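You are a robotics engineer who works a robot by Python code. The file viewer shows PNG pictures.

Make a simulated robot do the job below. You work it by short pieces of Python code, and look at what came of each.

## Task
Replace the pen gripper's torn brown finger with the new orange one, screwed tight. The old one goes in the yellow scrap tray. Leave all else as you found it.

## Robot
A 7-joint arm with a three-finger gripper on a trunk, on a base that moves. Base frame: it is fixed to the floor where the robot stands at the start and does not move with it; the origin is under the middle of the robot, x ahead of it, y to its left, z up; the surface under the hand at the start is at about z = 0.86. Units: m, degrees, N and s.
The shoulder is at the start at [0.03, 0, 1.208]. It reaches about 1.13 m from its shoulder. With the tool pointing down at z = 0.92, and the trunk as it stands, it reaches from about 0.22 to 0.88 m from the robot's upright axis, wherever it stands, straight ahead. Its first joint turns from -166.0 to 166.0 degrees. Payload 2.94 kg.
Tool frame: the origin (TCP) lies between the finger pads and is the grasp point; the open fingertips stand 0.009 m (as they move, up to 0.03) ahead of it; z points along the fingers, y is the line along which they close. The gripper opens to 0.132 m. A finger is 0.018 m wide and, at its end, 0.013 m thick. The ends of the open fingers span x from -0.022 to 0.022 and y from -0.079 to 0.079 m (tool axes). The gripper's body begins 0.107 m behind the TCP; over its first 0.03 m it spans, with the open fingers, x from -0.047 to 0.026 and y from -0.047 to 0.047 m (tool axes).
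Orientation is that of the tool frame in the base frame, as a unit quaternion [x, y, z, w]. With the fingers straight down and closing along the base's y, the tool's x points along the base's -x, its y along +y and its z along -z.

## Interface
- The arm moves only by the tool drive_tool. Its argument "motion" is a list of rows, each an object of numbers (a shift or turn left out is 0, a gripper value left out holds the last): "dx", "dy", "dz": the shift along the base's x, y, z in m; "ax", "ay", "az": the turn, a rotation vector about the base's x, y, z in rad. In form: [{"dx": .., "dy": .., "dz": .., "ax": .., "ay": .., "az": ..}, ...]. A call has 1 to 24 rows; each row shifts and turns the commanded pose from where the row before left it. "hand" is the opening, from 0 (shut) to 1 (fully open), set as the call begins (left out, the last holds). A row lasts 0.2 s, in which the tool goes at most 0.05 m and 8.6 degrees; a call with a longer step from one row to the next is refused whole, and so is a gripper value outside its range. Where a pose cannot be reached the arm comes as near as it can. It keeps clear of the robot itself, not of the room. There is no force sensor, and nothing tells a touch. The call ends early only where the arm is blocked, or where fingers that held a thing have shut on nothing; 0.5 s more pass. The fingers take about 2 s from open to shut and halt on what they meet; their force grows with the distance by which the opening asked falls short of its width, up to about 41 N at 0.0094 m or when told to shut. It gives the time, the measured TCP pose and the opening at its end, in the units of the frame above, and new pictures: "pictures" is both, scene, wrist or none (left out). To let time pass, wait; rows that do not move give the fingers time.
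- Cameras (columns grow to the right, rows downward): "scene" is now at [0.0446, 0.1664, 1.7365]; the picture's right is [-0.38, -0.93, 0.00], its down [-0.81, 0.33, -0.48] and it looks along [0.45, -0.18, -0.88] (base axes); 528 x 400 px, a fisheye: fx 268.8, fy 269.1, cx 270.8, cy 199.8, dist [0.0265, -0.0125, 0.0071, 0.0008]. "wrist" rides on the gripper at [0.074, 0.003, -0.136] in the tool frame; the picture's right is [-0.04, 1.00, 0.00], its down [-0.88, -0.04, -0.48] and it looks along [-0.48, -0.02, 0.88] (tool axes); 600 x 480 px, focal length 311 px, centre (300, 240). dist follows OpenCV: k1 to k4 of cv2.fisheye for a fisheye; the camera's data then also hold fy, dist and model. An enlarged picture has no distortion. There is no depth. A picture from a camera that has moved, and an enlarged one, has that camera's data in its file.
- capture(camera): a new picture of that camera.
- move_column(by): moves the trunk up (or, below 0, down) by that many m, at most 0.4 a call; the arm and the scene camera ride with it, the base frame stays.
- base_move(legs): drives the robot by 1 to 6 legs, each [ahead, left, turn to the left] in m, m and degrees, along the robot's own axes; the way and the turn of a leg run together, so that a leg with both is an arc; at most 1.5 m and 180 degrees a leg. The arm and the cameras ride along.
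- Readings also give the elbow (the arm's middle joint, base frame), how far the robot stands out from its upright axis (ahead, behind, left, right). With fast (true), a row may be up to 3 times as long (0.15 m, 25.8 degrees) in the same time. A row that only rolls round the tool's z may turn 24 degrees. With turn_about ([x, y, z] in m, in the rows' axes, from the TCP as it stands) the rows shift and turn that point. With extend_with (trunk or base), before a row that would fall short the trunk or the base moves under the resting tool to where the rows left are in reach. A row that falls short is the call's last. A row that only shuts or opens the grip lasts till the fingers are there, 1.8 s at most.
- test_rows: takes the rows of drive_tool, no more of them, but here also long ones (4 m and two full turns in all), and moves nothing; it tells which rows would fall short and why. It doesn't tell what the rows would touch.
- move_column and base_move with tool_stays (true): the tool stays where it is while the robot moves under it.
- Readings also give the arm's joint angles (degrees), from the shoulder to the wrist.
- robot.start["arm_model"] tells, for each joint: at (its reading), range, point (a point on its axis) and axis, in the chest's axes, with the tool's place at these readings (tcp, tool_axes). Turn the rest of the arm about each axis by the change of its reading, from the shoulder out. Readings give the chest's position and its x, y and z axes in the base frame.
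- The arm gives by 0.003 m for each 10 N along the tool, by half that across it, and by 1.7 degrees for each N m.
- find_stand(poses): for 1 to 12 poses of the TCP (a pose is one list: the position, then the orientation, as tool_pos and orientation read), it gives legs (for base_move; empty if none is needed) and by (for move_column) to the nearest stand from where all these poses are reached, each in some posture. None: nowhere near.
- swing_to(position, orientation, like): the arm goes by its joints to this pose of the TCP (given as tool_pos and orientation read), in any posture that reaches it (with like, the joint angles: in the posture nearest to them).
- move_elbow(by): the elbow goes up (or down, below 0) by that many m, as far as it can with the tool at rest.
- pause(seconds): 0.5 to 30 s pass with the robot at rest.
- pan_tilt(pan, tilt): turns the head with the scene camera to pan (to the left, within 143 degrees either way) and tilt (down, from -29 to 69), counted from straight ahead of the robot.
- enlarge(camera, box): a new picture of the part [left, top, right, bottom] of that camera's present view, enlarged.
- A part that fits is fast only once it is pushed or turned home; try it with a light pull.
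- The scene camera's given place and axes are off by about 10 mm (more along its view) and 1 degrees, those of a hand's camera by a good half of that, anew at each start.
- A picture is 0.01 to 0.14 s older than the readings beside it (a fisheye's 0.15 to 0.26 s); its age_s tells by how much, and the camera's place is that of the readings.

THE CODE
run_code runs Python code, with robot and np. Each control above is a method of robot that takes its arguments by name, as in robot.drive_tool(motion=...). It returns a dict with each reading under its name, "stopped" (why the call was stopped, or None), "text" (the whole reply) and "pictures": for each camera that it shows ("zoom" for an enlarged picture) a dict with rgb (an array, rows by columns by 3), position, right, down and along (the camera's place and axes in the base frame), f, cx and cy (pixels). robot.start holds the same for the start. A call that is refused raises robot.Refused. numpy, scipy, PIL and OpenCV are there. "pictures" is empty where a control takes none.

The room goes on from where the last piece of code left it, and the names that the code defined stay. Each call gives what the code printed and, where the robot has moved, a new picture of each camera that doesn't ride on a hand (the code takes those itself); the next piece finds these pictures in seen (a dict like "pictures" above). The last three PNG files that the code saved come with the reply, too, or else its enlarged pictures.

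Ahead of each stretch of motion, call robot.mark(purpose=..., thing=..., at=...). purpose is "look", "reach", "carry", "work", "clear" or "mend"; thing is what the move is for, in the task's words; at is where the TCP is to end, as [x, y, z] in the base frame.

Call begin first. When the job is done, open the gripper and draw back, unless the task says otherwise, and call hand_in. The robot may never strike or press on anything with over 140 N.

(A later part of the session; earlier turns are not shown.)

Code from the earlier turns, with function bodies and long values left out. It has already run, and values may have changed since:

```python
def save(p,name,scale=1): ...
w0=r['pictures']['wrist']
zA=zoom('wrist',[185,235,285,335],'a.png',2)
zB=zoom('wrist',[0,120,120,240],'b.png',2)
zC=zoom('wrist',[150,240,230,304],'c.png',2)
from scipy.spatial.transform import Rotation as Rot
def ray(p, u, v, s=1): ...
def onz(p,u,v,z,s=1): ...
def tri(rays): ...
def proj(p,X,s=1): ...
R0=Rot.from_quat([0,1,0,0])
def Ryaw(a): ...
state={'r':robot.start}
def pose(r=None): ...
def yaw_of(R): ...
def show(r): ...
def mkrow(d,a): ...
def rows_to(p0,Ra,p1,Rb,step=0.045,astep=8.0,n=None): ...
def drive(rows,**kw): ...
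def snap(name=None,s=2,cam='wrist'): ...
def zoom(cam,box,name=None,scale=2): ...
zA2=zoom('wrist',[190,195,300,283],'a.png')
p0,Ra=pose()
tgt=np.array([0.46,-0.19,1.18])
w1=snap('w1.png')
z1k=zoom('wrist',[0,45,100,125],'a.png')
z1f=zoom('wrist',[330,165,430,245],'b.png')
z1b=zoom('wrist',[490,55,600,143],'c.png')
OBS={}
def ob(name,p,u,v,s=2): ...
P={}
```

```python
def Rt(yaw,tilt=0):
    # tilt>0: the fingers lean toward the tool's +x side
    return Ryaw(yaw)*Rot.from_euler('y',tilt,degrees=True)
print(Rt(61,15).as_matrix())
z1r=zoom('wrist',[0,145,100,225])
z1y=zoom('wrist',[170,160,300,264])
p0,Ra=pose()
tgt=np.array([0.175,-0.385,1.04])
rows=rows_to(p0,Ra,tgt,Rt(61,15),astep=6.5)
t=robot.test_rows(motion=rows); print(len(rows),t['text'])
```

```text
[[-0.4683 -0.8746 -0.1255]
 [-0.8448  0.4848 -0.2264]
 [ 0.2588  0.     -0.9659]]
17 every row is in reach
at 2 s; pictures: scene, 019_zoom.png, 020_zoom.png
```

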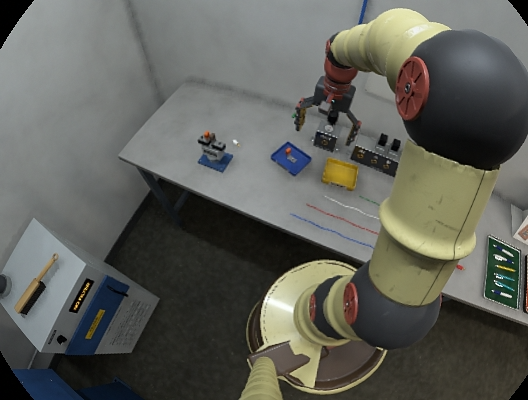

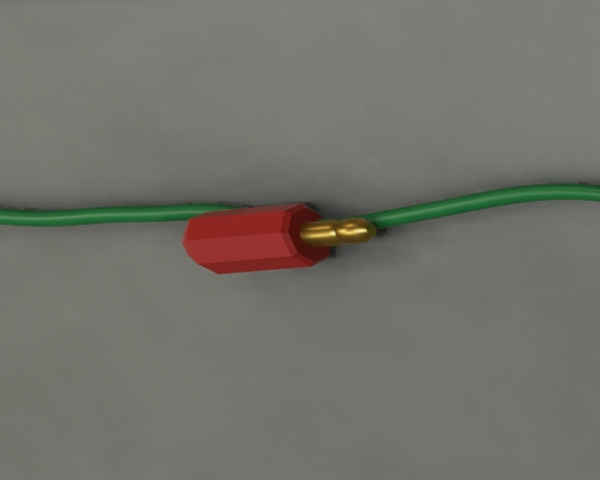

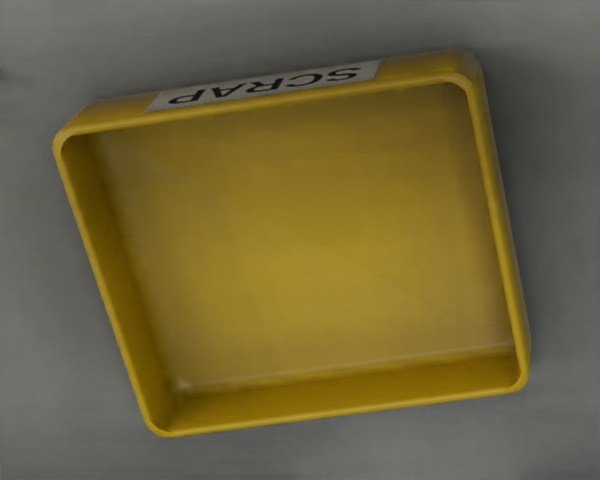

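```python
s1fix=zoom('scene',[185,118,241,174],'c.png')
s1=snap(None,cam='scene')
robot.mark(purpose='reach',thing='hex key',at=[0.15,-0.42,0.91])
r=drive(rows,hand=0.55)
w2=snap('w2.png')
u=proj(w2,[0.14,-0.41,0.89]); print(u)
z2k=zoom('wrist',[u[0]-90,u[1]-72,u[0]+90,u[1]+72],'a.png')
```

```text
t 7.0 pos [ 0.1701 -0.3858  1.0435] yaw 61.01 z [-0.126  -0.2239 -0.9664] gap 0.0724 q [62.2, -9.1, 33.0, 120.6, -25.6, 29.7, -101.5] stopped None
[315.3706 164.6435]
at 7 s; pictures: scene, c.png, w2.png, a.png
```

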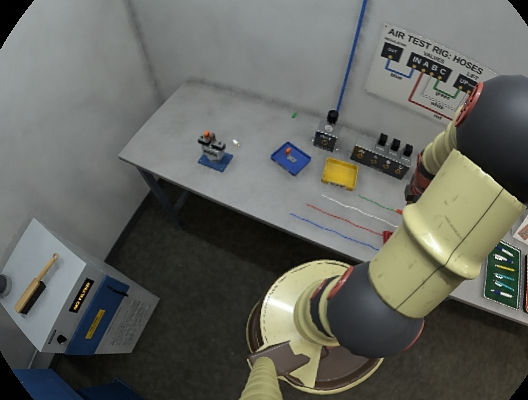

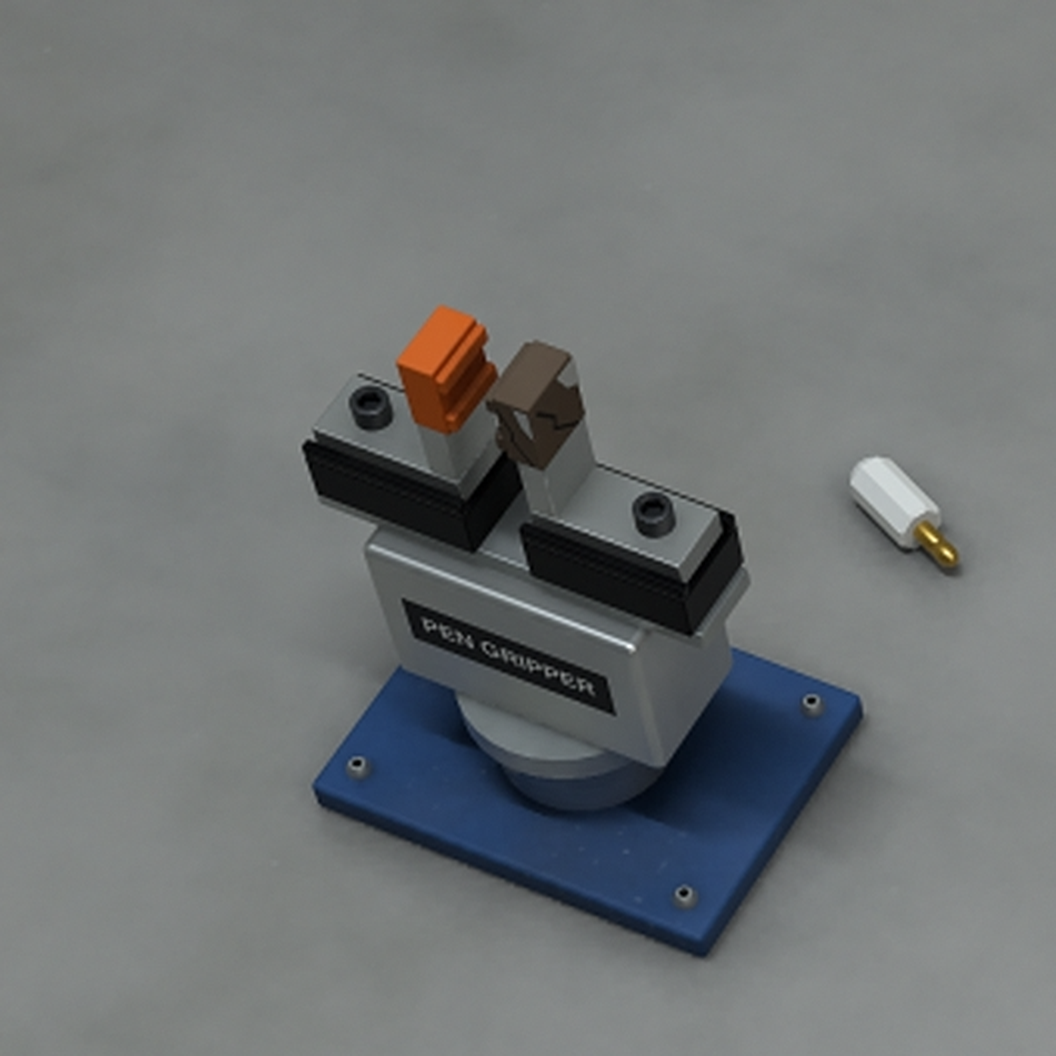

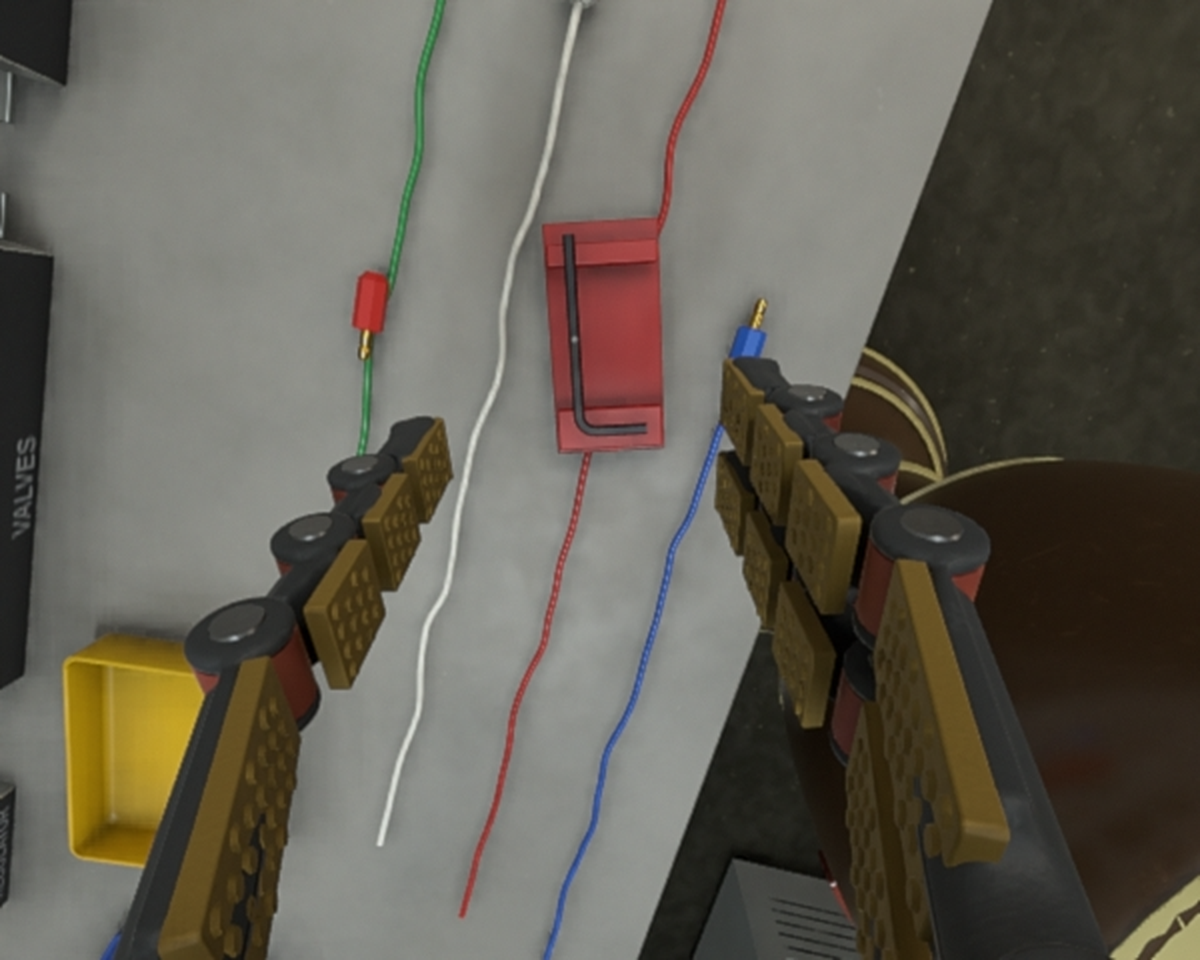

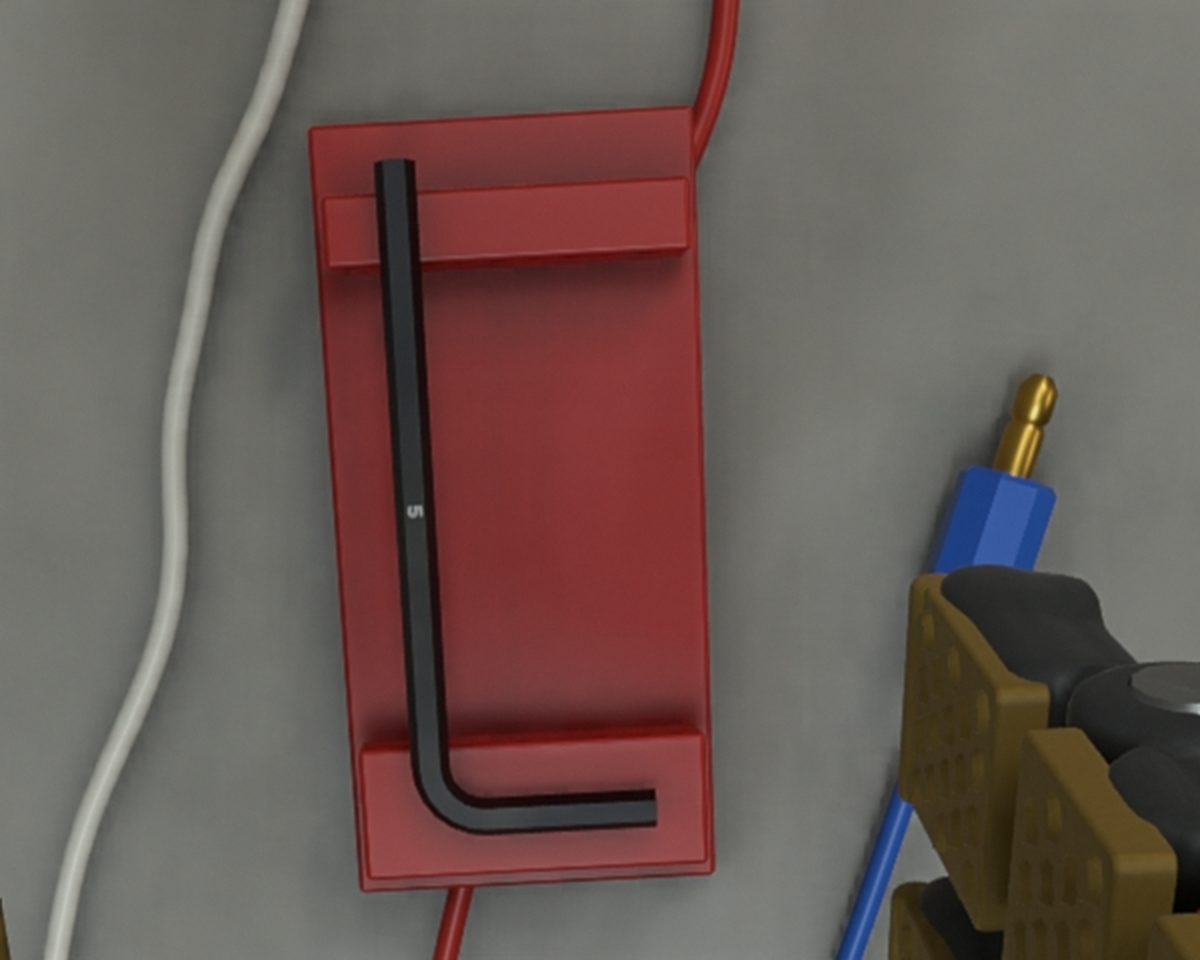

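```python
rc=robot.capture(camera='wrist'); print(rc['text']); print(r['text'])
AM=robot.start['arm_model']
def fk(q,chest_p=None,chest_ax=None):
    R=np.eye(3);t=np.zeros(3)
    for a0,pt,ax,qi in zip(AM['at'],AM['point'],AM['axis'],q):
        ax=np.array(ax)/np.linalg.norm(ax);pt=np.array(pt)
        Ri=Rot.from_rotvec(ax*np.radians(qi-a0)).as_matrix()
        t=t+R@(pt-Ri@pt);R=R@Ri
    p=R@np.array(AM['tcp'])+t; M=R@np.array(AM['tool_axes']).T
    C=np.array(chest_ax if chest_ax is not None else state['r']['chest axes']).T
    cp=np.array(chest_p if chest_p is not None else state['r']['chest position'])
    return C@p+cp,Rot.from_matrix(C@M)
print(fk(r['joint angles'])[0], fk(robot.start['joint angles'],robot.start['chest position'],robot.start['chest axes'])[0])
for p in (w0,w1,w2,z2k):
    tp,R=p['pose']; print(R.inv().apply(p['position']-tp),R.inv().apply(p['right']),R.inv().apply(p['along']))
z2a=zoom('wrist',[250,170,350,250],'a.png')
z2b=zoom('wrist',[250,90,350,170],'b.png')
z2r=zoom('wrist',[135,115,235,195],'c.png')
z2h=zoom('wrist',[160,395,260,475])
z2y=zoom('wrist',[0,305,170,441])
```

```text
taken
time: 7.0
tool_pos: [0.1701, -0.3858, 1.0435]
orientation: [-0.503, 0.854, -0.065, -0.112]
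finger_gap: 0.0724
joint angles: [62.2, -9.1, 33.0, 120.6, -25.6, 29.7, -101.5]
elbow: [0.0726, -0.0832, 1.6161]
joints allow a turn about the tool's z of: [260.0, -70.0]
trunk travel left (down, up): [-0.272, 0.268]
robot x, y, heading: [0.0005, -0.0001, -0.2]
stands out: [0.27, 0.297, 0.272, 0.435]
chest position: [0.002, -0.0014, 1.2067]
chest axes: [[1.0, 0.0, -0.0014], [0.0, 1.0, 0.0011], [0.0014, -0.0011, 1.0]]
head pan, tilt: [-22.1, 61.0]
[ 0.1655 -0.3881  1.0443] [0.5535 0.1847 1.1819]
[ 0.0741  0.0024 -0.1352] [-0.0432  0.9991 -0.0009] [-0.4755 -0.0198  0.8795]
[ 0.0739  0.0029 -0.1346] [-0.0437  0.9991 -0.0006] [-0.4781 -0.0205  0.8781]
[ 0.074   0.0032 -0.1361] [-0.044  0.999  0.   ] [-0.4774 -0.0211  0.8784]
[ 0.074   0.0032 -0.1361] [-0.044  0.999  0.   ] [-0.4774 -0.0211  0.8784]
at 7 s; pictures: a.png, b.png, c.png
```

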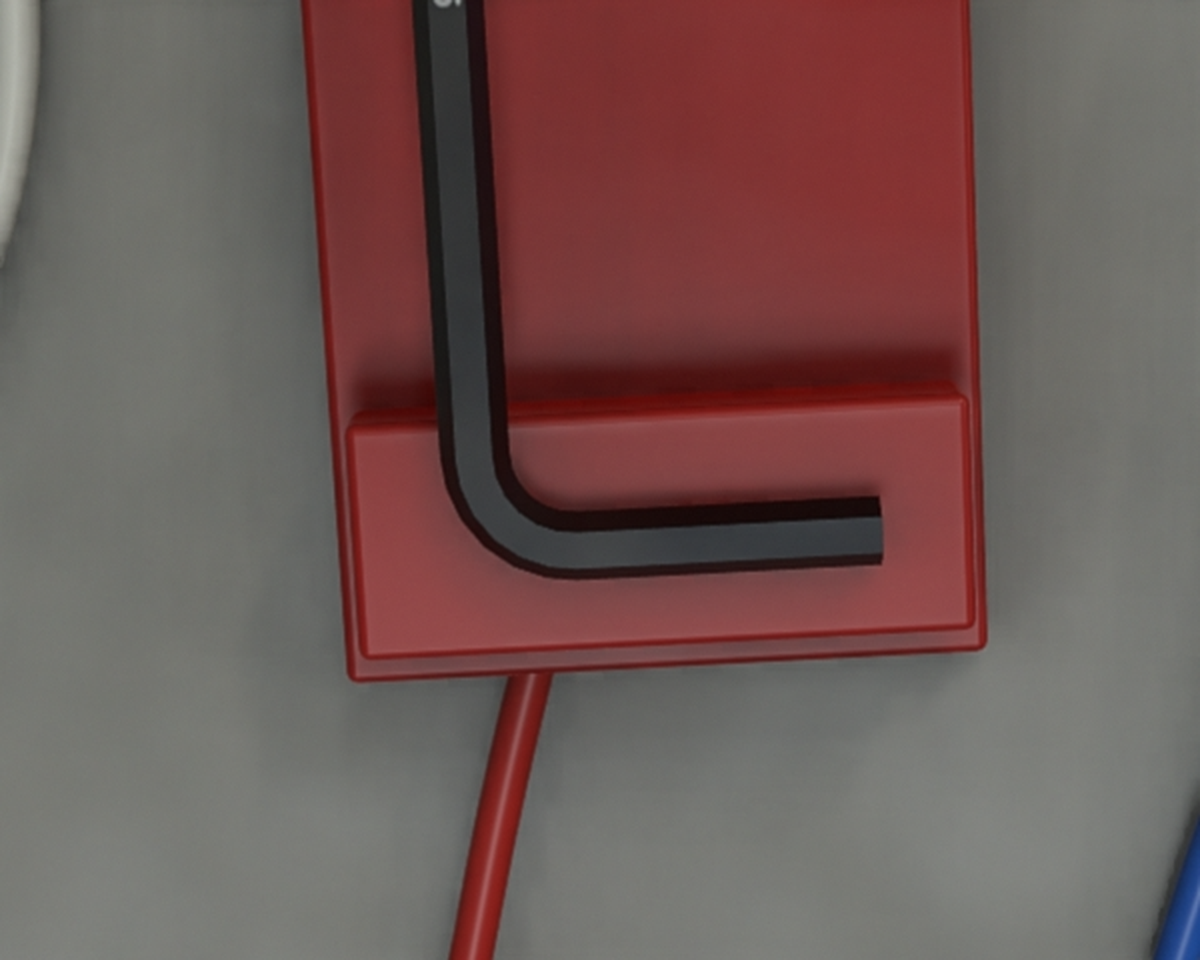

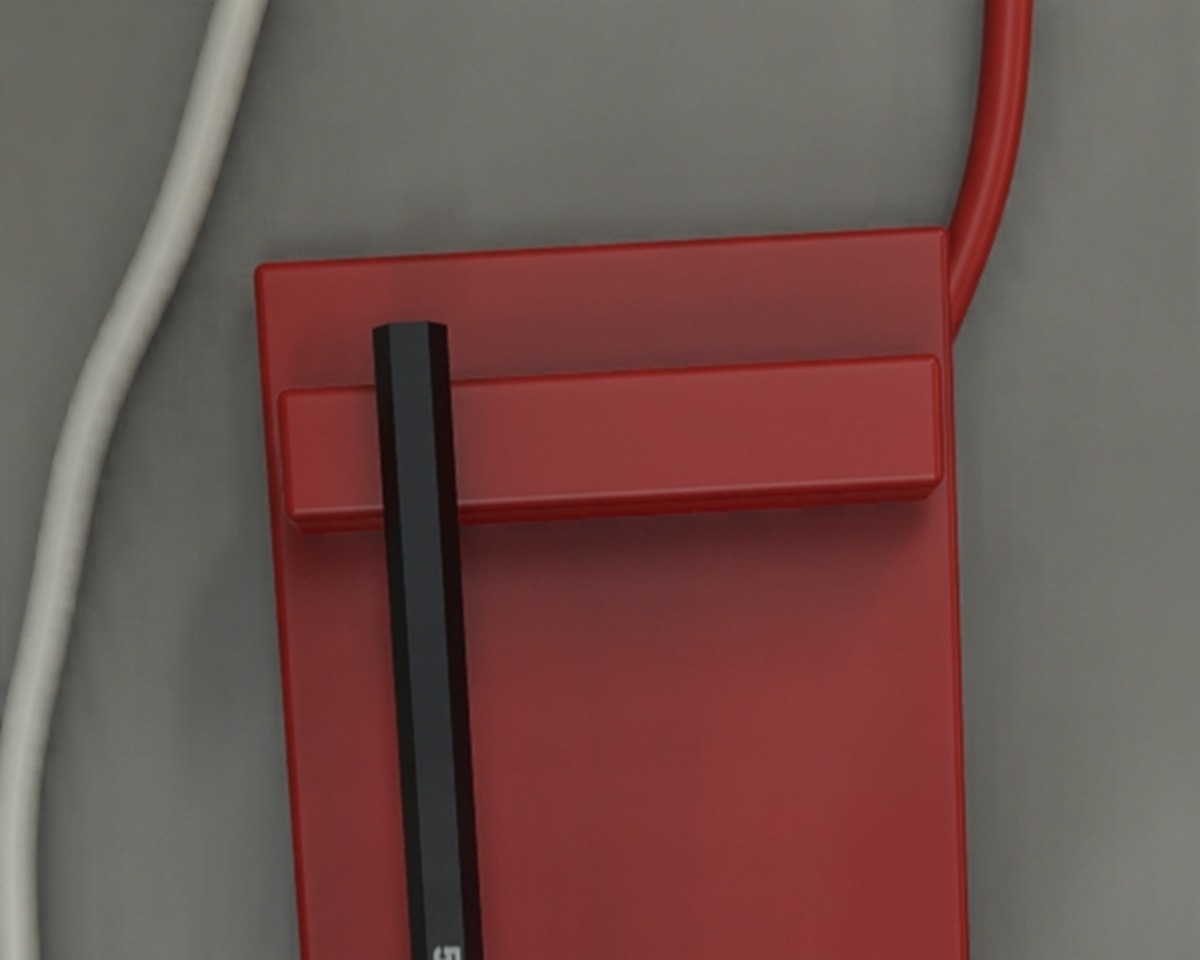

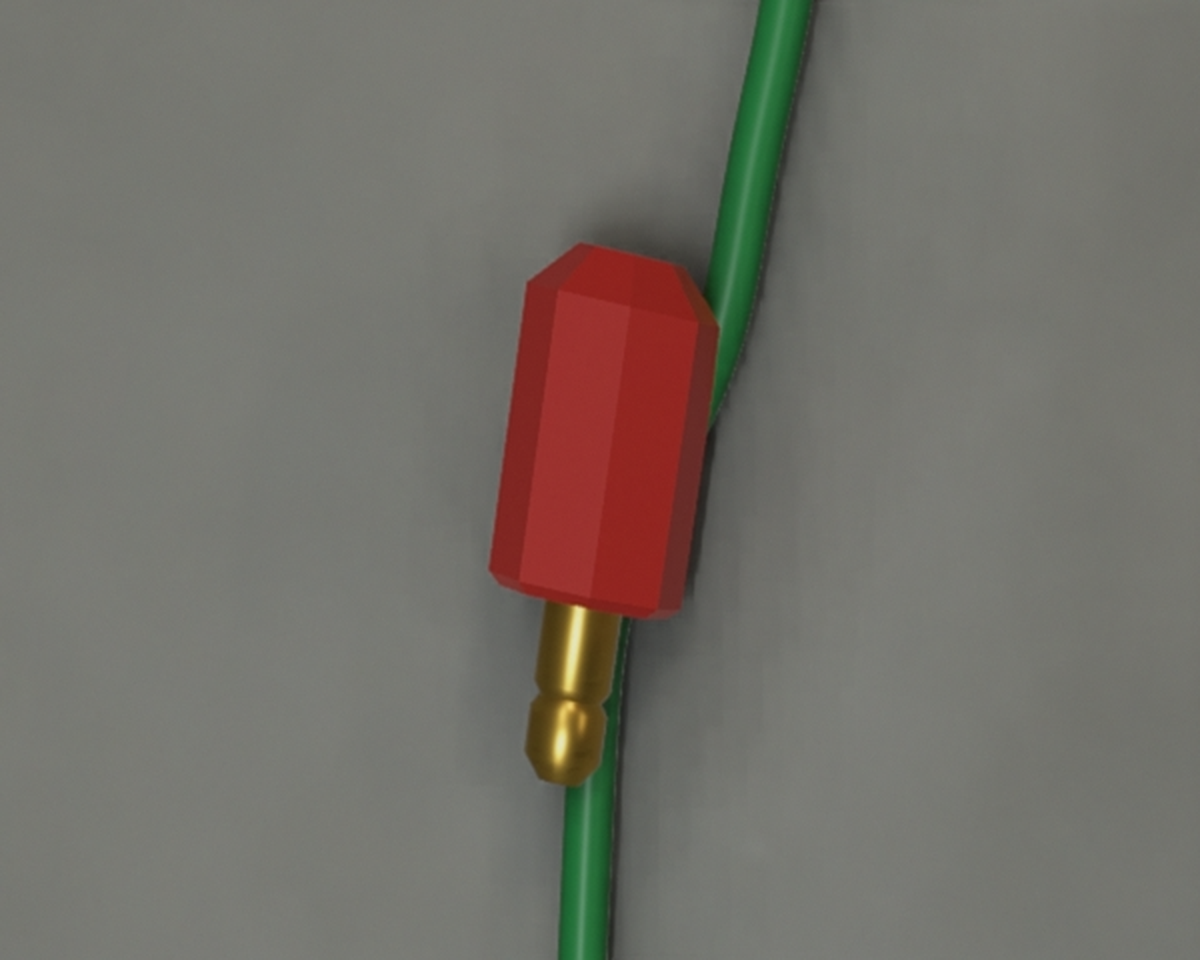

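```python
ob('r_a',z1k,50,158);ob('r_a',z2a,972,626)
ob('r_b',z1k,428,688);ob('r_b',z2a,363,658)
ob('r_c',z1k,285,757);ob('r_c',z2a,349,430)
ob('rb_a',z1k,155,124);ob('rb_a',z2a,985,647)
ob('rb_b',z1k,545,685);ob('rb_b',z2a,352,680)
ob('k_s',z1k,5,271);ob('k_s',z2a,883,553)
ob('wh',w1,506,260);ob('wh',w2,381,845)
ob('rh',w1,560,156);ob('rh',w2,463,916)
for k,v in OBS.items():
    P[k],e=tri([ray(*o) for o in v]); print(k,P[k],e)
zp2L=zoom('wrist',[130,200,290,350],'a.png')
zp2R=zoom('wrist',[330,170,500,370],'b.png')
```

```text
boltA [0.6673 0.0807 0.8826] [0.0009, 0.0009]
boltB [0.7144 0.0294 0.8834] [0.0013, 0.0013]
nf_c1 [ 0.5845 -0.1913  0.8873] [0.001, 0.001]
nf_c2 [ 0.5924 -0.2083  0.8877] [0.0011, 0.0011]
nf_hole [ 0.5992 -0.1952  0.8875] [0.0011, 0.0011]
nf_t1 [ 0.6151 -0.177   0.9254] [0.0011, 0.0011]
nf_t2 [ 0.6232 -0.1947  0.9264] [0.0013, 0.0013]
nf_t3 [ 0.6322 -0.1909  0.9257] [0.0013, 0.0013]
nf_u1 [ 0.6153 -0.1773  0.8878] [0.0013, 0.0013]
nf_u2 [ 0.6221 -0.1743  0.8868] [0.0014, 0.0014]
nf_s1 [ 0.6153 -0.1772  0.9052] [0.0012, 0.0012]
r_a [ 0.1513 -0.3516  0.8946] [0.0053, 0.0053]
r_b [ 0.195  -0.3755  0.8961] [0.005, 0.005]
r_c [ 0.1861 -0.3917  0.8961] [0.005, 0.005]
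rb_a [ 0.1514 -0.3473  0.8839] [0.0053, 0.0053]
rb_b [ 0.1986 -0.3731  0.8856] [0.005, 0.005]
k_s [ 0.1543 -0.3616  0.9002] [0.0052, 0.0052]
wh [ 0.4156 -0.2291  0.8876] [0.004, 0.004]
rh [ 0.4047 -0.1592  0.8861] [0.0042, 0.0042]
at 7 s; pictures: a.png, b.png
```

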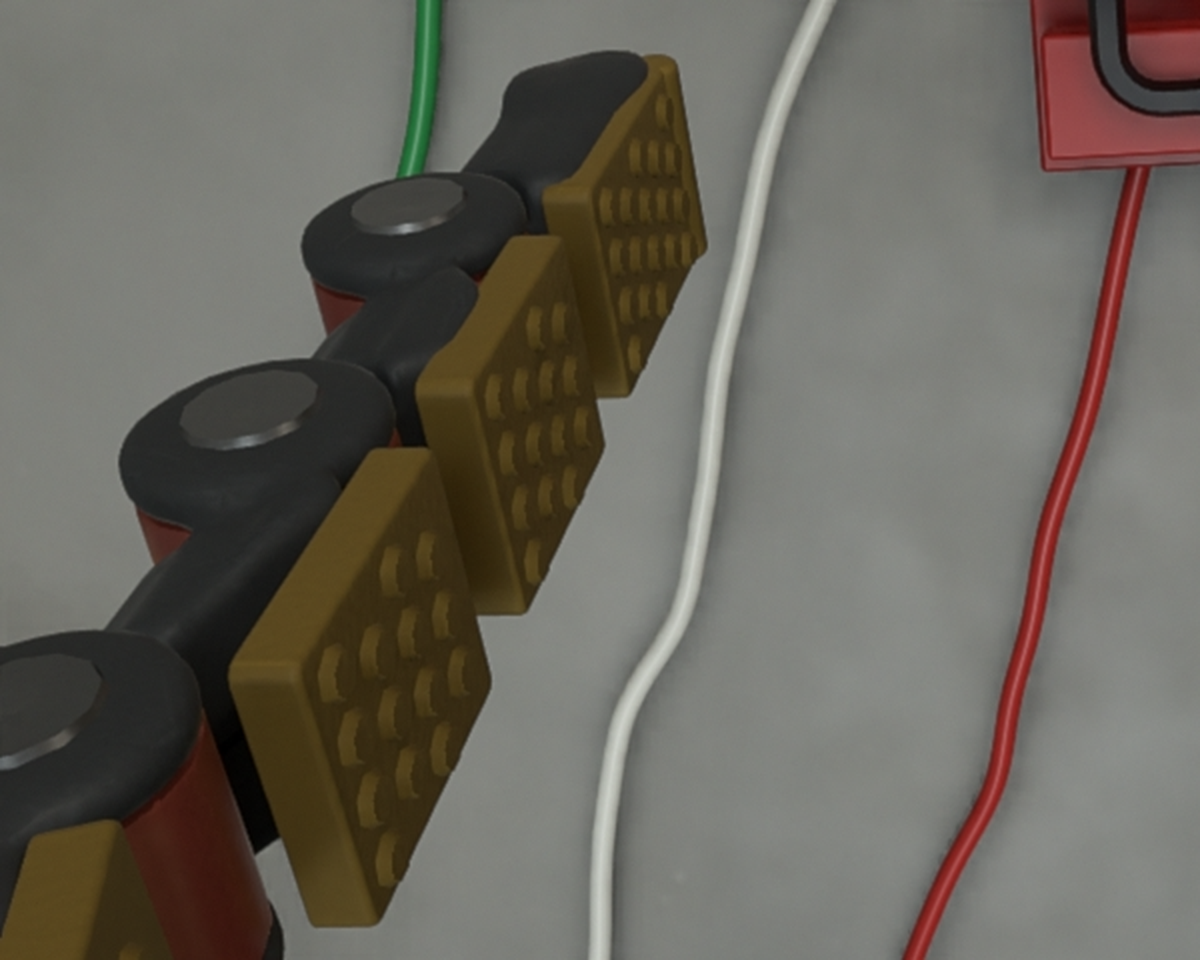

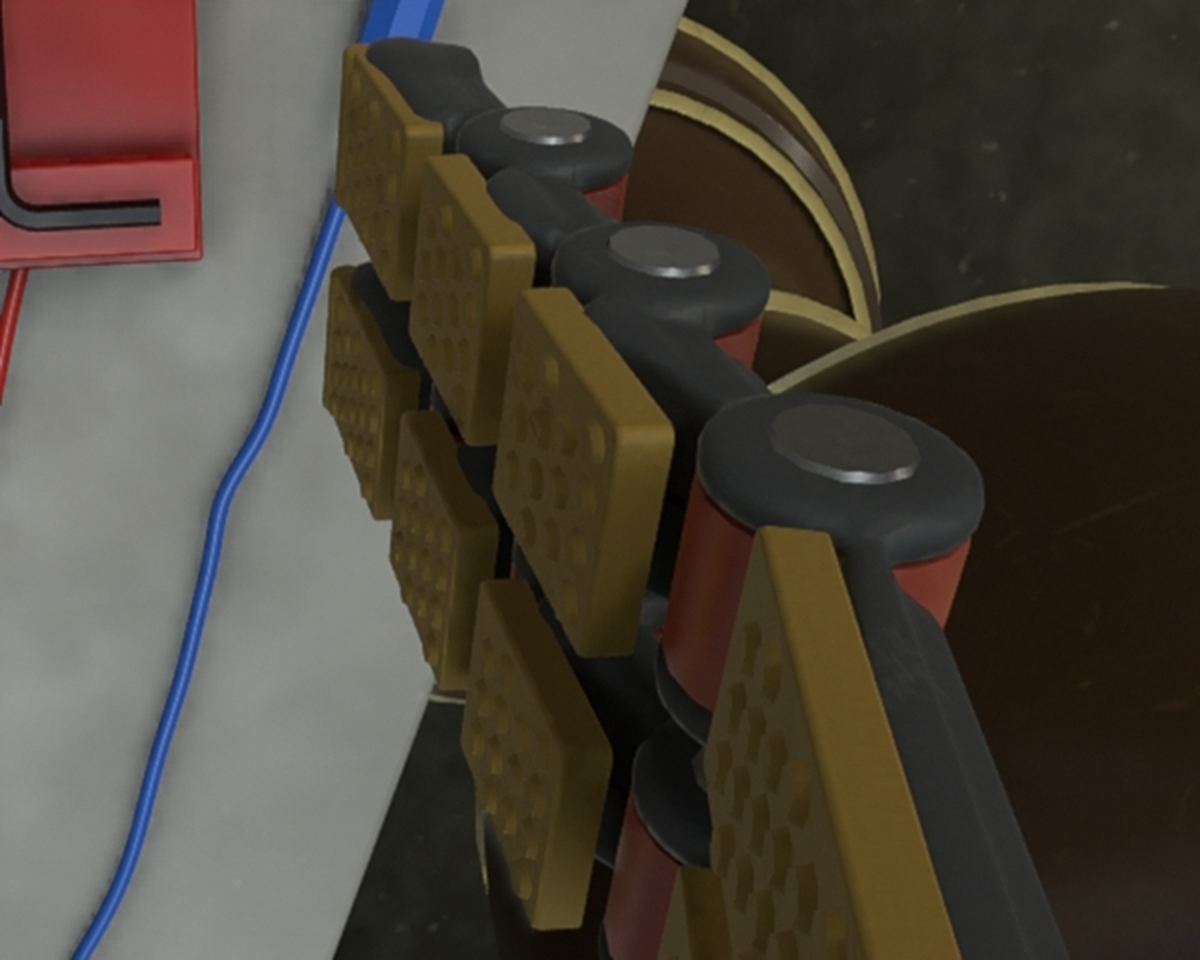

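```python
from scipy.optimize import least_squares
tp,R=w2['pose']
def camM(p): return np.array([p['right'],p['down'],p['along']]).T
Cn_R=Rot.from_matrix(np.mean([p['pose'][1].inv().as_matrix()@camM(p) for p in (w0,w1,w2)],0))
Cn_t=np.array([0.074,0.003,-0.1357])
def nxy(p,u,v): return np.array([(u-p['cx'])/p['f'],(v-p['cy'])/p['f']])
PAD=[] # (pic,u,v,side,centre,sign,edge,gap)
L=[(675,57,1,0),(708,248,-1,0),(586,187,1,1),(627,397,-1,1),(560,236,1,2),(606,443,-1,2),(469,381,1,3),(524,613,-1,3),(428,449,1,4),(492,682,-1,4),(300,665,1,5),(376,926,-1,5)]
A=[(345,47,1,0),(335,200,-1,0),(408,127,1,1),(392,300,-1,1),(427,157,1,2),(409,335,-1,2),(491,248,1,3),(468,445,-1,3),(523,290,1,4),(493,495,-1,4),(619,428,1,5),(580,657,-1,5)]
B=[(331,269,1,0),(322,400,-1,0),(374,519,-1,1),(403,412,1,2),(389,560,-1,2),(438,690,-1,3),(481,582,1,4),(461,745,-1,4),(533,929,-1,5)]
for u,v,s,e in L: PAD.append((nxy(zp2L,u/2,v/2),-1,0,s,e,0.0724))
for u,v,s,e in A: PAD.append((nxy(zp2R,u/2,v/2),1,1,s,e,0.0724))
for u,v,s,e in B: PAD.append((nxy(zp2R,u/2,v/2),1,-1,s,e,0.0724))
for u,v,sd,c,s in [(301,455,-1,0,1),(319,516,-1,0,-1),(871,380,1,1,1),(858,452,1,1,-1),(853,481,1,-1,1),(842,543,1,-1,-1)]:
    PAD.append((nxy(w0,u/2,v/2),sd,c,s,6,0.1318))
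def padres(he,pp):
    Rc=Cn_R*Rot.from_rotvec(he[3:6]); tc=Cn_t+he[:3]
    zs=list(pp[:6])+[0.009]; w,c,dg=pp[6:9]
    out=[]
    for n,sd,ci,s,e,g in PAD:
        X=np.array([ci*c+s*w,sd*(g/2+dg),zs[e]]); d=Rc.inv().apply(X-tc)
        out+=list((d[:2]/d[2]*(1+he[6])-n)/0.002)
    out+=[(w-0.009)/0.001,(c-0.013)/0.0005,dg/0.0007]
    return np.array(out)
def heprior(he): return np.r_[he[:3]/0.004,he[3:6]/0.008,he[6]/0.003]
pp0=np.array([0.025,0.005,0,-0.02,-0.025,-0.045,0.009,0.013,0])
s=least_squares(lambda x:np.r_[padres(x[:7],x[7:]),heprior(x[:7])],np.r_[np.zeros(7),pp0],x_scale=0.001)
print(s.x[:3]*1e3,np.degrees(s.x[3:6]),s.x[6],s.x[7:]*1e3,np.sqrt(np.mean(s.fun**2)))
print(np.sqrt(np.diag(np.linalg.inv(s.jac.T@s.jac)))[:7]*1e3)
print(s.fun.round(1))
HE=s.x[:7].copy(); PP=s.x[7:].copy()
def corr(p,he=None):
    he=HE if he is None else he
    Rw=Rot.from_matrix(camM(p)); Rtool=Rw*Cn_R.inv()
    q=dict(p); q['position']=p['position']+Rtool.apply(he[:3]); M=(Rw*Rot.from_rotvec(he[3:6])).as_matrix()
    q['right'],q['down'],q['along']=M.T; q['f']=p['f']*(1+he[6]); return q
for k,v in OBS.items():
    P[k],e=tri([ray(corr(o[0]),*o[1:]) for o in v]); print(k,P[k],e)
```

```text
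[-5.3204  1.5252  5.5701] [ 1.8519  1.0481 -0.2159] -0.005645938912508926 [ 30.9526   3.4701  -4.0965 -24.6351 -32.1045 -52.0138   8.8402  13.0877
   2.6629] 1.1721484536220035
[0.6035 0.2559 0.7868 2.8225 1.7005 0.9885 2.8545]
[-1.8 -0.5 -2.8 -2.3  0.5  0.3 -0.3 -0.6  0.3 -0.7 -1.   0.8  1.  -0.2
  0.3  0.4  1.5 -0.9 -0.2  1.6  0.9 -0.4  1.1  1.2  1.3  1.   1.6 -0.4
 -0.8  1.2  0.1 -0.1 -0.6  0.3  0.3 -0.5 -0.6  0.1 -0.2 -0.3 -1.8 -0.4
 -0.  -0.6 -1.5 -0.8 -0.8 -0.4  1.6 -1.2  2.  -1.5  0.2  0.   0.  -0.3
  0.4  0.   0.7  0.7  0.4 -0.1  0.3  1.4 -0.2  2.3 -0.3 -1.1 -1.   0.3
 -0.8  1.8  0.2 -0.7  0.1  0.5  0.8 -1.8 -0.2  0.2  3.8 -1.3  0.4  1.4
  4.   2.3 -0.5 -1.9]
boltA [0.6571 0.0936 0.8883] [0.0033, 0.0033]
boltB [0.7041 0.044  0.8859] [0.0035, 0.0035]
nf_c1 [ 0.5806 -0.1758  0.8836] [0.0018, 0.0018]
nf_c2 [ 0.5886 -0.1926  0.8834] [0.0018, 0.0018]
nf_hole [ 0.5951 -0.1795  0.8834] [0.0018, 0.0018]
nf_t1 [ 0.6119 -0.1627  0.9196] [0.0018, 0.0018]
nf_t2 [ 0.6201 -0.1802  0.92  ] [0.0016, 0.0016]
nf_t3 [ 0.6289 -0.1763  0.9193] [0.0018, 0.0018]
nf_u1 [ 0.6108 -0.1615  0.8839] [0.0019, 0.0019]
nf_u2 [ 0.6174 -0.1585  0.8829] [0.0018, 0.0018]
nf_s1 [ 0.6114 -0.1621  0.9004] [0.0018, 0.0018]
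r_a [ 0.142  -0.3506  0.8695] [0.0045, 0.0045]
r_b [ 0.1884 -0.3751  0.8698] [0.0049, 0.0049]
r_c [ 0.1791 -0.3924  0.8691] [0.0049, 0.0049]
rb_a [ 0.1416 -0.346   0.8579] [0.0047, 0.0047]
rb_b [ 0.1917 -0.3726  0.8584] [0.005, 0.005]
k_s [ 0.1455 -0.3609  0.8751] [0.0044, 0.0044]
wh [ 0.4161 -0.2211  0.8572] [0.0041, 0.0041]
rh [ 0.4039 -0.1479  0.8546] [0.0048, 0.0048]
at 7 s; pictures: none, as the robot has not moved
```

```python
def padres(he,pp,sig=0.002):
    Rc=Cn_R*Rot.from_rotvec(he[3:6]); tc=Cn_t+he[:3]
    zs=pp[:7]; dys=pp[7:14]; w,c=pp[14:16]
    X=np.array([[ci*c+s*w,sd*(g/2+dys[e]),zs[e]] for n,sd,ci,s,e,g in PAD]); N=np.array([q[0] for q in PAD])
    d=Rc.inv().apply(X-tc)
    out=list(((d[:,:2]/d[:,2:]*(1+he[6])-N)/sig).ravel())
    out+=[(w-0.009)/0.001,(c-0.013)/0.0005,(dys[0]-0.0003)/0.0007,(dys[6]-dys[0])/0.0003,(zs[6]-0.009)/0.0007]
    return np.array(out)
pp0=np.array([0.025,0.005,0,-0.02,-0.025,-0.045,0.009]+[0]*7+[0.009,0.013])
s=least_squares(lambda x:np.r_[padres(x[:7],x[7:]),heprior(x[:7])],np.r_[np.zeros(7),pp0],x_scale=0.001)
print(s.x[:3]*1e3,np.degrees(s.x[3:6]),s.x[6],s.x[7:]*1e3,np.sqrt(np.mean(s.fun**2)))
print(np.sqrt(np.diag(np.linalg.inv(s.jac.T@s.jac)))[:7]*1e3)
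print(s.fun.round(1))
def vkey(p): return tuple(np.round(p['position'],4))
def bundle(usepad=True,sp=0.001,sr=0.002,spx=0.0008,extra=None,verbose=True):
    names=[k for k,v in OBS.items() if len({vkey(o[0]) for o in v})>1]
    views=sorted({vkey(o[0]) for k in names for o in OBS[k]})
    I=[];J=[];N=[];PO=[];RW=[];SG=[]
    for i,k in enumerate(names):
        for p,u,v in OBS[k]:
            I.append(i);J.append(views.index(vkey(p)));N.append(nxy(p,u,v));PO.append(p['position']);RW.append(camM(p));SG.append(max(spx,0.7/p['f']))
    I,J,N,PO,SG=map(np.array,(I,J,N,PO,SG)); RW=Rot.from_matrix(np.array(RW)); RT=RW*Cn_R.inv()
    X0=np.array([tri([ray(*o) for o in OBS[k]])[0] for k in names]); nv=len(views); npp=len(pp0)
    def f(x):
        he=x[:7];pp=x[7:7+npp];dv=x[7+npp:7+npp+6*nv].reshape(nv,6);X=x[7+npp+6*nv:].reshape(-1,3)
        pos=PO+RT.apply(he[:3])+dv[J,:3]; Rc=Rot.from_rotvec(dv[J,3:])*RW*Rot.from_rotvec(he[3:6])
        d=Rc.inv().apply(X[I]-pos); e=(d[:,:2]/d[:,2:]*(1+he[6])-N)/SG[:,None]
        return np.r_[e.ravel(),(dv[:,:3]/sp).ravel(),(dv[:,3:]/sr).ravel(),heprior(he),padres(he,pp,0.003) if usepad else (pp-pp0)/0.001, extra(dict(zip(names,X))) if extra else []]
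    s=least_squares(f,np.r_[np.zeros(7),pp0,np.zeros(6*nv),X0.ravel()],x_scale=0.001)
    x=s.x; he=x[:7]; dv=x[7+npp:7+npp+6*nv].reshape(nv,6); X=x[7+npp+6*nv:].reshape(-1,3)
    sd=np.sqrt(np.diag(np.linalg.inv(s.jac.T@s.jac)))
    print('HE mm',he[:3]*1e3,'deg',np.degrees(he[3:6]),'f',he[6],'sd',sd[:7]*1e3,'cost',2*s.cost,len(s.fun)-len(x))
    if verbose:
        for v,d in zip(views,dv): print(' view',np.array(v),d[:3]*1e3,np.degrees(d[3:]))
        e=s.fun[:2*len(I)].reshape(-1,2)
        for i,k in enumerate(names): print(' ',k,X[i],np.abs(e[I==i]).max().round(1))
    return he,dict(zip(names,X)),dict(zip(views,dv)),x[7:7+npp]
_=bundle(False)
HE,P,DV,PP=bundle(True)
```

```text
[-2.4126  2.3088  9.9404] [ 0.1312  0.7834 -0.1634] 0.000477090332859431 [ 28.257    3.8186  -3.2889 -22.5086 -29.6069 -48.7293   8.6956   0.6558
   1.9024   1.9415   2.4343   2.6157   3.0744   0.8419   8.8812  13.1152] 0.5331454494896309
[0.8753 0.2871 1.4406 4.4387 1.8718 1.0007 2.9357]
[-0.1 -0.1 -0.5 -0.8  0.1  0.2  0.1 -0.4  0.1 -0.6 -0.4  1.1  0.2  0.1
  0.3  0.1  0.4 -0.6 -0.3  1.  -0.9 -0.   0.4 -0.3 -0.2 -0.1  0.   0.3
 -0.2  0.1  0.3 -0.2 -0.4 -0.4  0.2 -0.4  0.   0.2  0.  -0.1 -0.9  0.
  0.3 -0.4 -0.1  0.8 -0.2 -0.1 -0.1 -0.1  0.2  0.6  0.1  0.3 -0.2 -0.2
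 -0.   0.2  0.5 -0.1  0.6 -0.4  0.1  0.3 -0.2 -0.2  0.2 -0.9  0.6  1.
  0.1  0.7  0.3 -0.6 -0.2  0.9  0.  -0.9 -0.1  0.2  0.5  0.6 -0.4 -0.6
  0.6  2.5  0.3  1.7 -0.4  0.2]
HE mm [-1.6275  1.2124  0.084 ] deg [-0.1147  0.5712 -0.1058] f 6.044376595548391e-05 sd [2.5171 2.7124 3.9742 5.1911 4.11   4.6775 2.9833] cost 4.160685364581282 19
 view [ 0.1498 -0.4163  1.194 ] [-0.1142  0.0567  0.1233] [ 0.0059 -0.0004 -0.0584]
 view [ 0.4141 -0.136   1.3132] [-0.0064 -0.0308 -0.0443] [ 0.0076 -0.0091  0.0584]
 view [0.4853 0.1907 1.3142] [ 0.1207 -0.0259 -0.079 ] [-0.0013 -0.0025  0.0202]
  boltA [0.6724 0.0859 0.8809] 0.1
  boltB [0.7202 0.0347 0.8814] 0.1
  nf_c1 [ 0.5917 -0.1893  0.8813] 0.2
  nf_c2 [ 0.5999 -0.2066  0.8815] 0.2
  nf_hole [ 0.6065 -0.1932  0.8816] 0.2
  nf_t1 [ 0.6223 -0.1748  0.9203] 0.1
  nf_t2 [ 0.6306 -0.1927  0.9212] 0.2
  nf_t3 [ 0.6396 -0.1887  0.9206] 0.0
  nf_u1 [ 0.6227 -0.1749  0.8823] 0.1
  nf_u2 [ 0.6295 -0.1718  0.8813] 0.4
  nf_s1 [ 0.6226 -0.1749  0.8999] 0.1
  r_a [ 0.1524 -0.3502  0.8897] 0.1
  r_b [ 0.1968 -0.3741  0.8902] 0.2
  r_c [ 0.1878 -0.3907  0.8897] 0.1
  rb_a [ 0.1525 -0.3458  0.8789] 0.1
  rb_b [ 0.2004 -0.3716  0.8796] 0.2
  k_s [ 0.1556 -0.3603  0.8951] 0.1
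  wh [ 0.4185 -0.2252  0.8836] 0.5
  rh [ 0.4069 -0.1551  0.8828] 0.3
HE mm [-2.2381  2.5625  9.8035] deg [ 0.096   0.6857 -0.1644] f 0.0005167415356310716 sd [0.9117 0.3494 1.4125 3.8509 2.2698 1.369  2.9041] cost 20.281392735130915 86
 view [ 0.1498 -0.4163  1.194 ] [ 0.1483 -0.067  -0.1774] [-0.0062 -0.016  -0.0454]
 view [ 0.4141 -0.136   1.3132] [-0.4497  0.132   0.107 ] [-0.0108  0.0651  0.0605]
 view [0.4853 0.1907 1.3142] [ 0.3013 -0.065   0.0704] [ 0.0022 -0.0331 -0.0051]
  boltA [0.6717 0.0883 0.8714] 0.2
  boltB [0.7195 0.0372 0.8715] 0.1
  nf_c1 [ 0.5917 -0.187   0.871 ] 0.2
  nf_c2 [ 0.5999 -0.2043  0.8711] 0.2
  nf_hole [ 0.6065 -0.1908  0.8712] 0.1
  nf_t1 [ 0.6223 -0.1725  0.9099] 0.1
  nf_t2 [ 0.6307 -0.1904  0.9107] 0.2
  nf_t3 [ 0.6397 -0.1864  0.91  ] 0.0
  nf_u1 [ 0.6226 -0.1725  0.8719] 0.2
  nf_u2 [ 0.6294 -0.1694  0.8709] 0.4
  nf_s1 [ 0.6226 -0.1725  0.8895] 0.1
  r_a [ 0.1496 -0.3512  0.8751] 0.1
  r_b [ 0.1946 -0.3753  0.8755] 0.3
  r_c [ 0.1855 -0.3921  0.8749] 0.3
  rb_a [ 0.1497 -0.3467  0.8641] 0.2
  rb_b [ 0.1982 -0.3728  0.8647] 0.0
  k_s [ 0.1528 -0.3613  0.8805] 0.1
  wh [ 0.4186 -0.2243  0.8685] 0.4
  rh [ 0.4067 -0.1534  0.8676] 0.2
at 7 s; pictures: none, as the robot has not moved
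```

```python
a=corr(z2a);b=corr(z2b)
zt=0.8803
tip=onz(b,409,321,zt,2); l1=onz(a,473,440,zt,2); s1_=onz(a,600,548,zt,2); s2=onz(a,883,535,zt,2)
ul=(tip-l1)/np.linalg.norm(tip-l1); us=(s2-s1_)/np.linalg.norm(s2-s1_)
t=np.linalg.lstsq(np.c_[ul,-us],s1_-l1,rcond=None)[0]; corner=l1+ul*t[0]
print('tip',tip,'corner',corner,'L',np.linalg.norm(tip-corner),'S',np.linalg.norm(s2-corner),np.degrees(np.arctan2(ul[1],ul[0])),np.degrees(np.arctan2(us[1],us[0])))
print('width',np.linalg.norm(onz(b,372,329,0.8778,2)-onz(b,447,325,0.8778,2)))
for n,p,uv,z in [('ridgeA in',a,(349,430),.8752),('ridgeA in2',a,(965,397),.8752),('ridgeA out',a,(363,658),.8752),('ridgeB in',b,(290,516),.8752),('ridgeB in2',b,(940,480),.8752),('ridgeB out',b,(283,393),.8752),('base',b,(257,266),.8645),('base',b,(946,229),.8645)]:
    X=onz(p,*uv,z,2); print(n,X,(X-corner)@ul,(X-corner)@us)
KEY0=dict(corner=corner-[0,0,0.0025],tip=tip-[0,0,0.0025],ul=ul,us=us)
# fixture from the start view, taking the two screws as 0.0xx apart unknown -> by plate width
c=corr(zA)
for z in (0.95,0.96,0.97):
    q=[onz(c,*uv,z,2) for uv in [(298,246),(205,333),(548,425),(896,680),(802,757),(667,512)]]
    print(z,np.linalg.norm(q[0]-q[1]),np.linalg.norm(q[0]-q[2]),np.linalg.norm(q[0]-q[3]),(q[0]+q[1]+q[3]+q[4])/4,np.degrees(np.arctan2(*(q[3]-q[0])[1::-1])),onz(c,311,366,z+.006,2),onz(c,781,701,z+.006,2))
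bC=onz(corr(zA2),993,640,0.8714,2); print(bC,(bC+P['boltB'])/2, np.linalg.norm(P['nf_c1']-P['nf_c2']),np.linalg.norm(P['nf_c1']-P['nf_u2']))
```

```text
tip [ 0.1374 -0.4594  0.8803] corner [ 0.1809 -0.3783  0.8803] L 0.0920818535230669 S 0.0331312187456444 -118.20761367533926 151.50755880195524
width 0.005785819610316444
ridgeA in [ 0.1853 -0.392   0.8752] 0.010060139538973547 -0.010462550649136367
ridgeA in2 [ 0.1403 -0.368   0.8752] 0.010178378021229579 0.040591630706123774
ridgeA out [ 0.1945 -0.3752  0.8752] -0.00916733165616403 -0.01047575564353681
ridgeB in [ 0.1528 -0.4528  0.8752] 0.07893770683301783 -0.01083361817221753
ridgeB in2 [ 0.1078 -0.4287  0.8752] 0.07901460234938958 0.04023029147474352
ridgeB out [ 0.1484 -0.4607  0.8752] 0.08805305475470392 -0.010781273302034511
base [ 0.1451 -0.4715  0.8645] 0.09909369411086051 -0.013008467994364347
base [ 0.0965 -0.4454  0.8645] 0.09905151308310745 0.042167182746799876
0.95 0.020961921915614596 0.04383825111553324 0.11101423208455323 [0.7512 0.0898 0.95  ] 43.4567475025161 [0.7198 0.06   0.956 ] [0.7827 0.1193 0.956 ]
0.96 0.02037041953170141 0.04260122570604046 0.10788163846118966 [0.7438 0.0927 0.96  ] 43.45674750251611 [0.7132 0.0638 0.966 ] [0.7742 0.1214 0.966 ]
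0.97 0.01977891714778824 0.041364200296547506 0.10474904483782606 [0.7363 0.0957 0.97  ] 43.45674750251611 [0.7065 0.0677 0.976 ] [0.7657 0.1236 0.976 ]
[0.7436 0.157  0.8714] [0.7316 0.0971 0.8715] 0.01911240714147603 0.04161829085628519
at 7 s; pictures: none, as the robot has not moved
```

```python
def tipz(g): return 0.030-(0.055-np.sqrt(0.055**2-(g/2-0.0228)**2))
def goto(p1,Rb,hand=None,step=0.04,astep=7.0,n=None,settle=0):
    p0,Ra=pose(); rows=rows_to(p0,Ra,p1,Rb,step,astep,n)+[mkrow([0,0,0],[0,0,0])]*settle
    kw={} if hand is None else dict(hand=hand)
    return drive(rows,**kw)
def zat(X,half=50,name=None,cam='wrist',scale=2):
    p=snap(None,cam=cam); u=proj(corr(p) if cam=='wrist' else p,X)
    W,H=(600,480) if cam=='wrist' else (528,400)
    hw=half; hh=half*0.8 if cam=='wrist' else half
    cx=int(round(np.clip(u[0],hw,W-hw))); cy=int(round(np.clip(u[1],hh,H-hh)))
    return zoom(cam,[cx-hw,cy-hh,cx+hw,cy+hh],name,scale)
Rk=Rt(61.8,12)
gc=KEY0['corner']+0.039*KEY0['ul']
zin=0.0283-(0.0133-0.0015-0.022*np.sin(np.radians(12)))/np.cos(np.radians(12))
print('key at tool z',zin)
pk=gc-Rk.apply([0,0,zin]); print(pk)
robot.mark(purpose='reach',thing='hex key',at=pk.tolist())
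r=goto(pk-Rk.apply([0,0,0.03]),Rk,hand=0.14,step=0.03)
w3=snap('w3.png')
z3a=zat(KEY0['corner']+0.012*KEY0['us'],70,'a.png')
z3b=zat(KEY0['tip']+0.012*KEY0['us']-0.01*KEY0['ul'],70,'b.png')
```

```text
key at tool z 0.02091262533733314
[ 0.1645 -0.4088  0.8983]
t 8.8 pos [ 0.1669 -0.4047  0.9271] yaw 61.76 z [-0.094  -0.1837 -0.9785] gap 0.0181 q [65.6, 2.2, 43.0, 113.1, -33.7, 16.8, -95.5] stopped None
at 9 s; pictures: scene, w3.png, a.png, b.png
```

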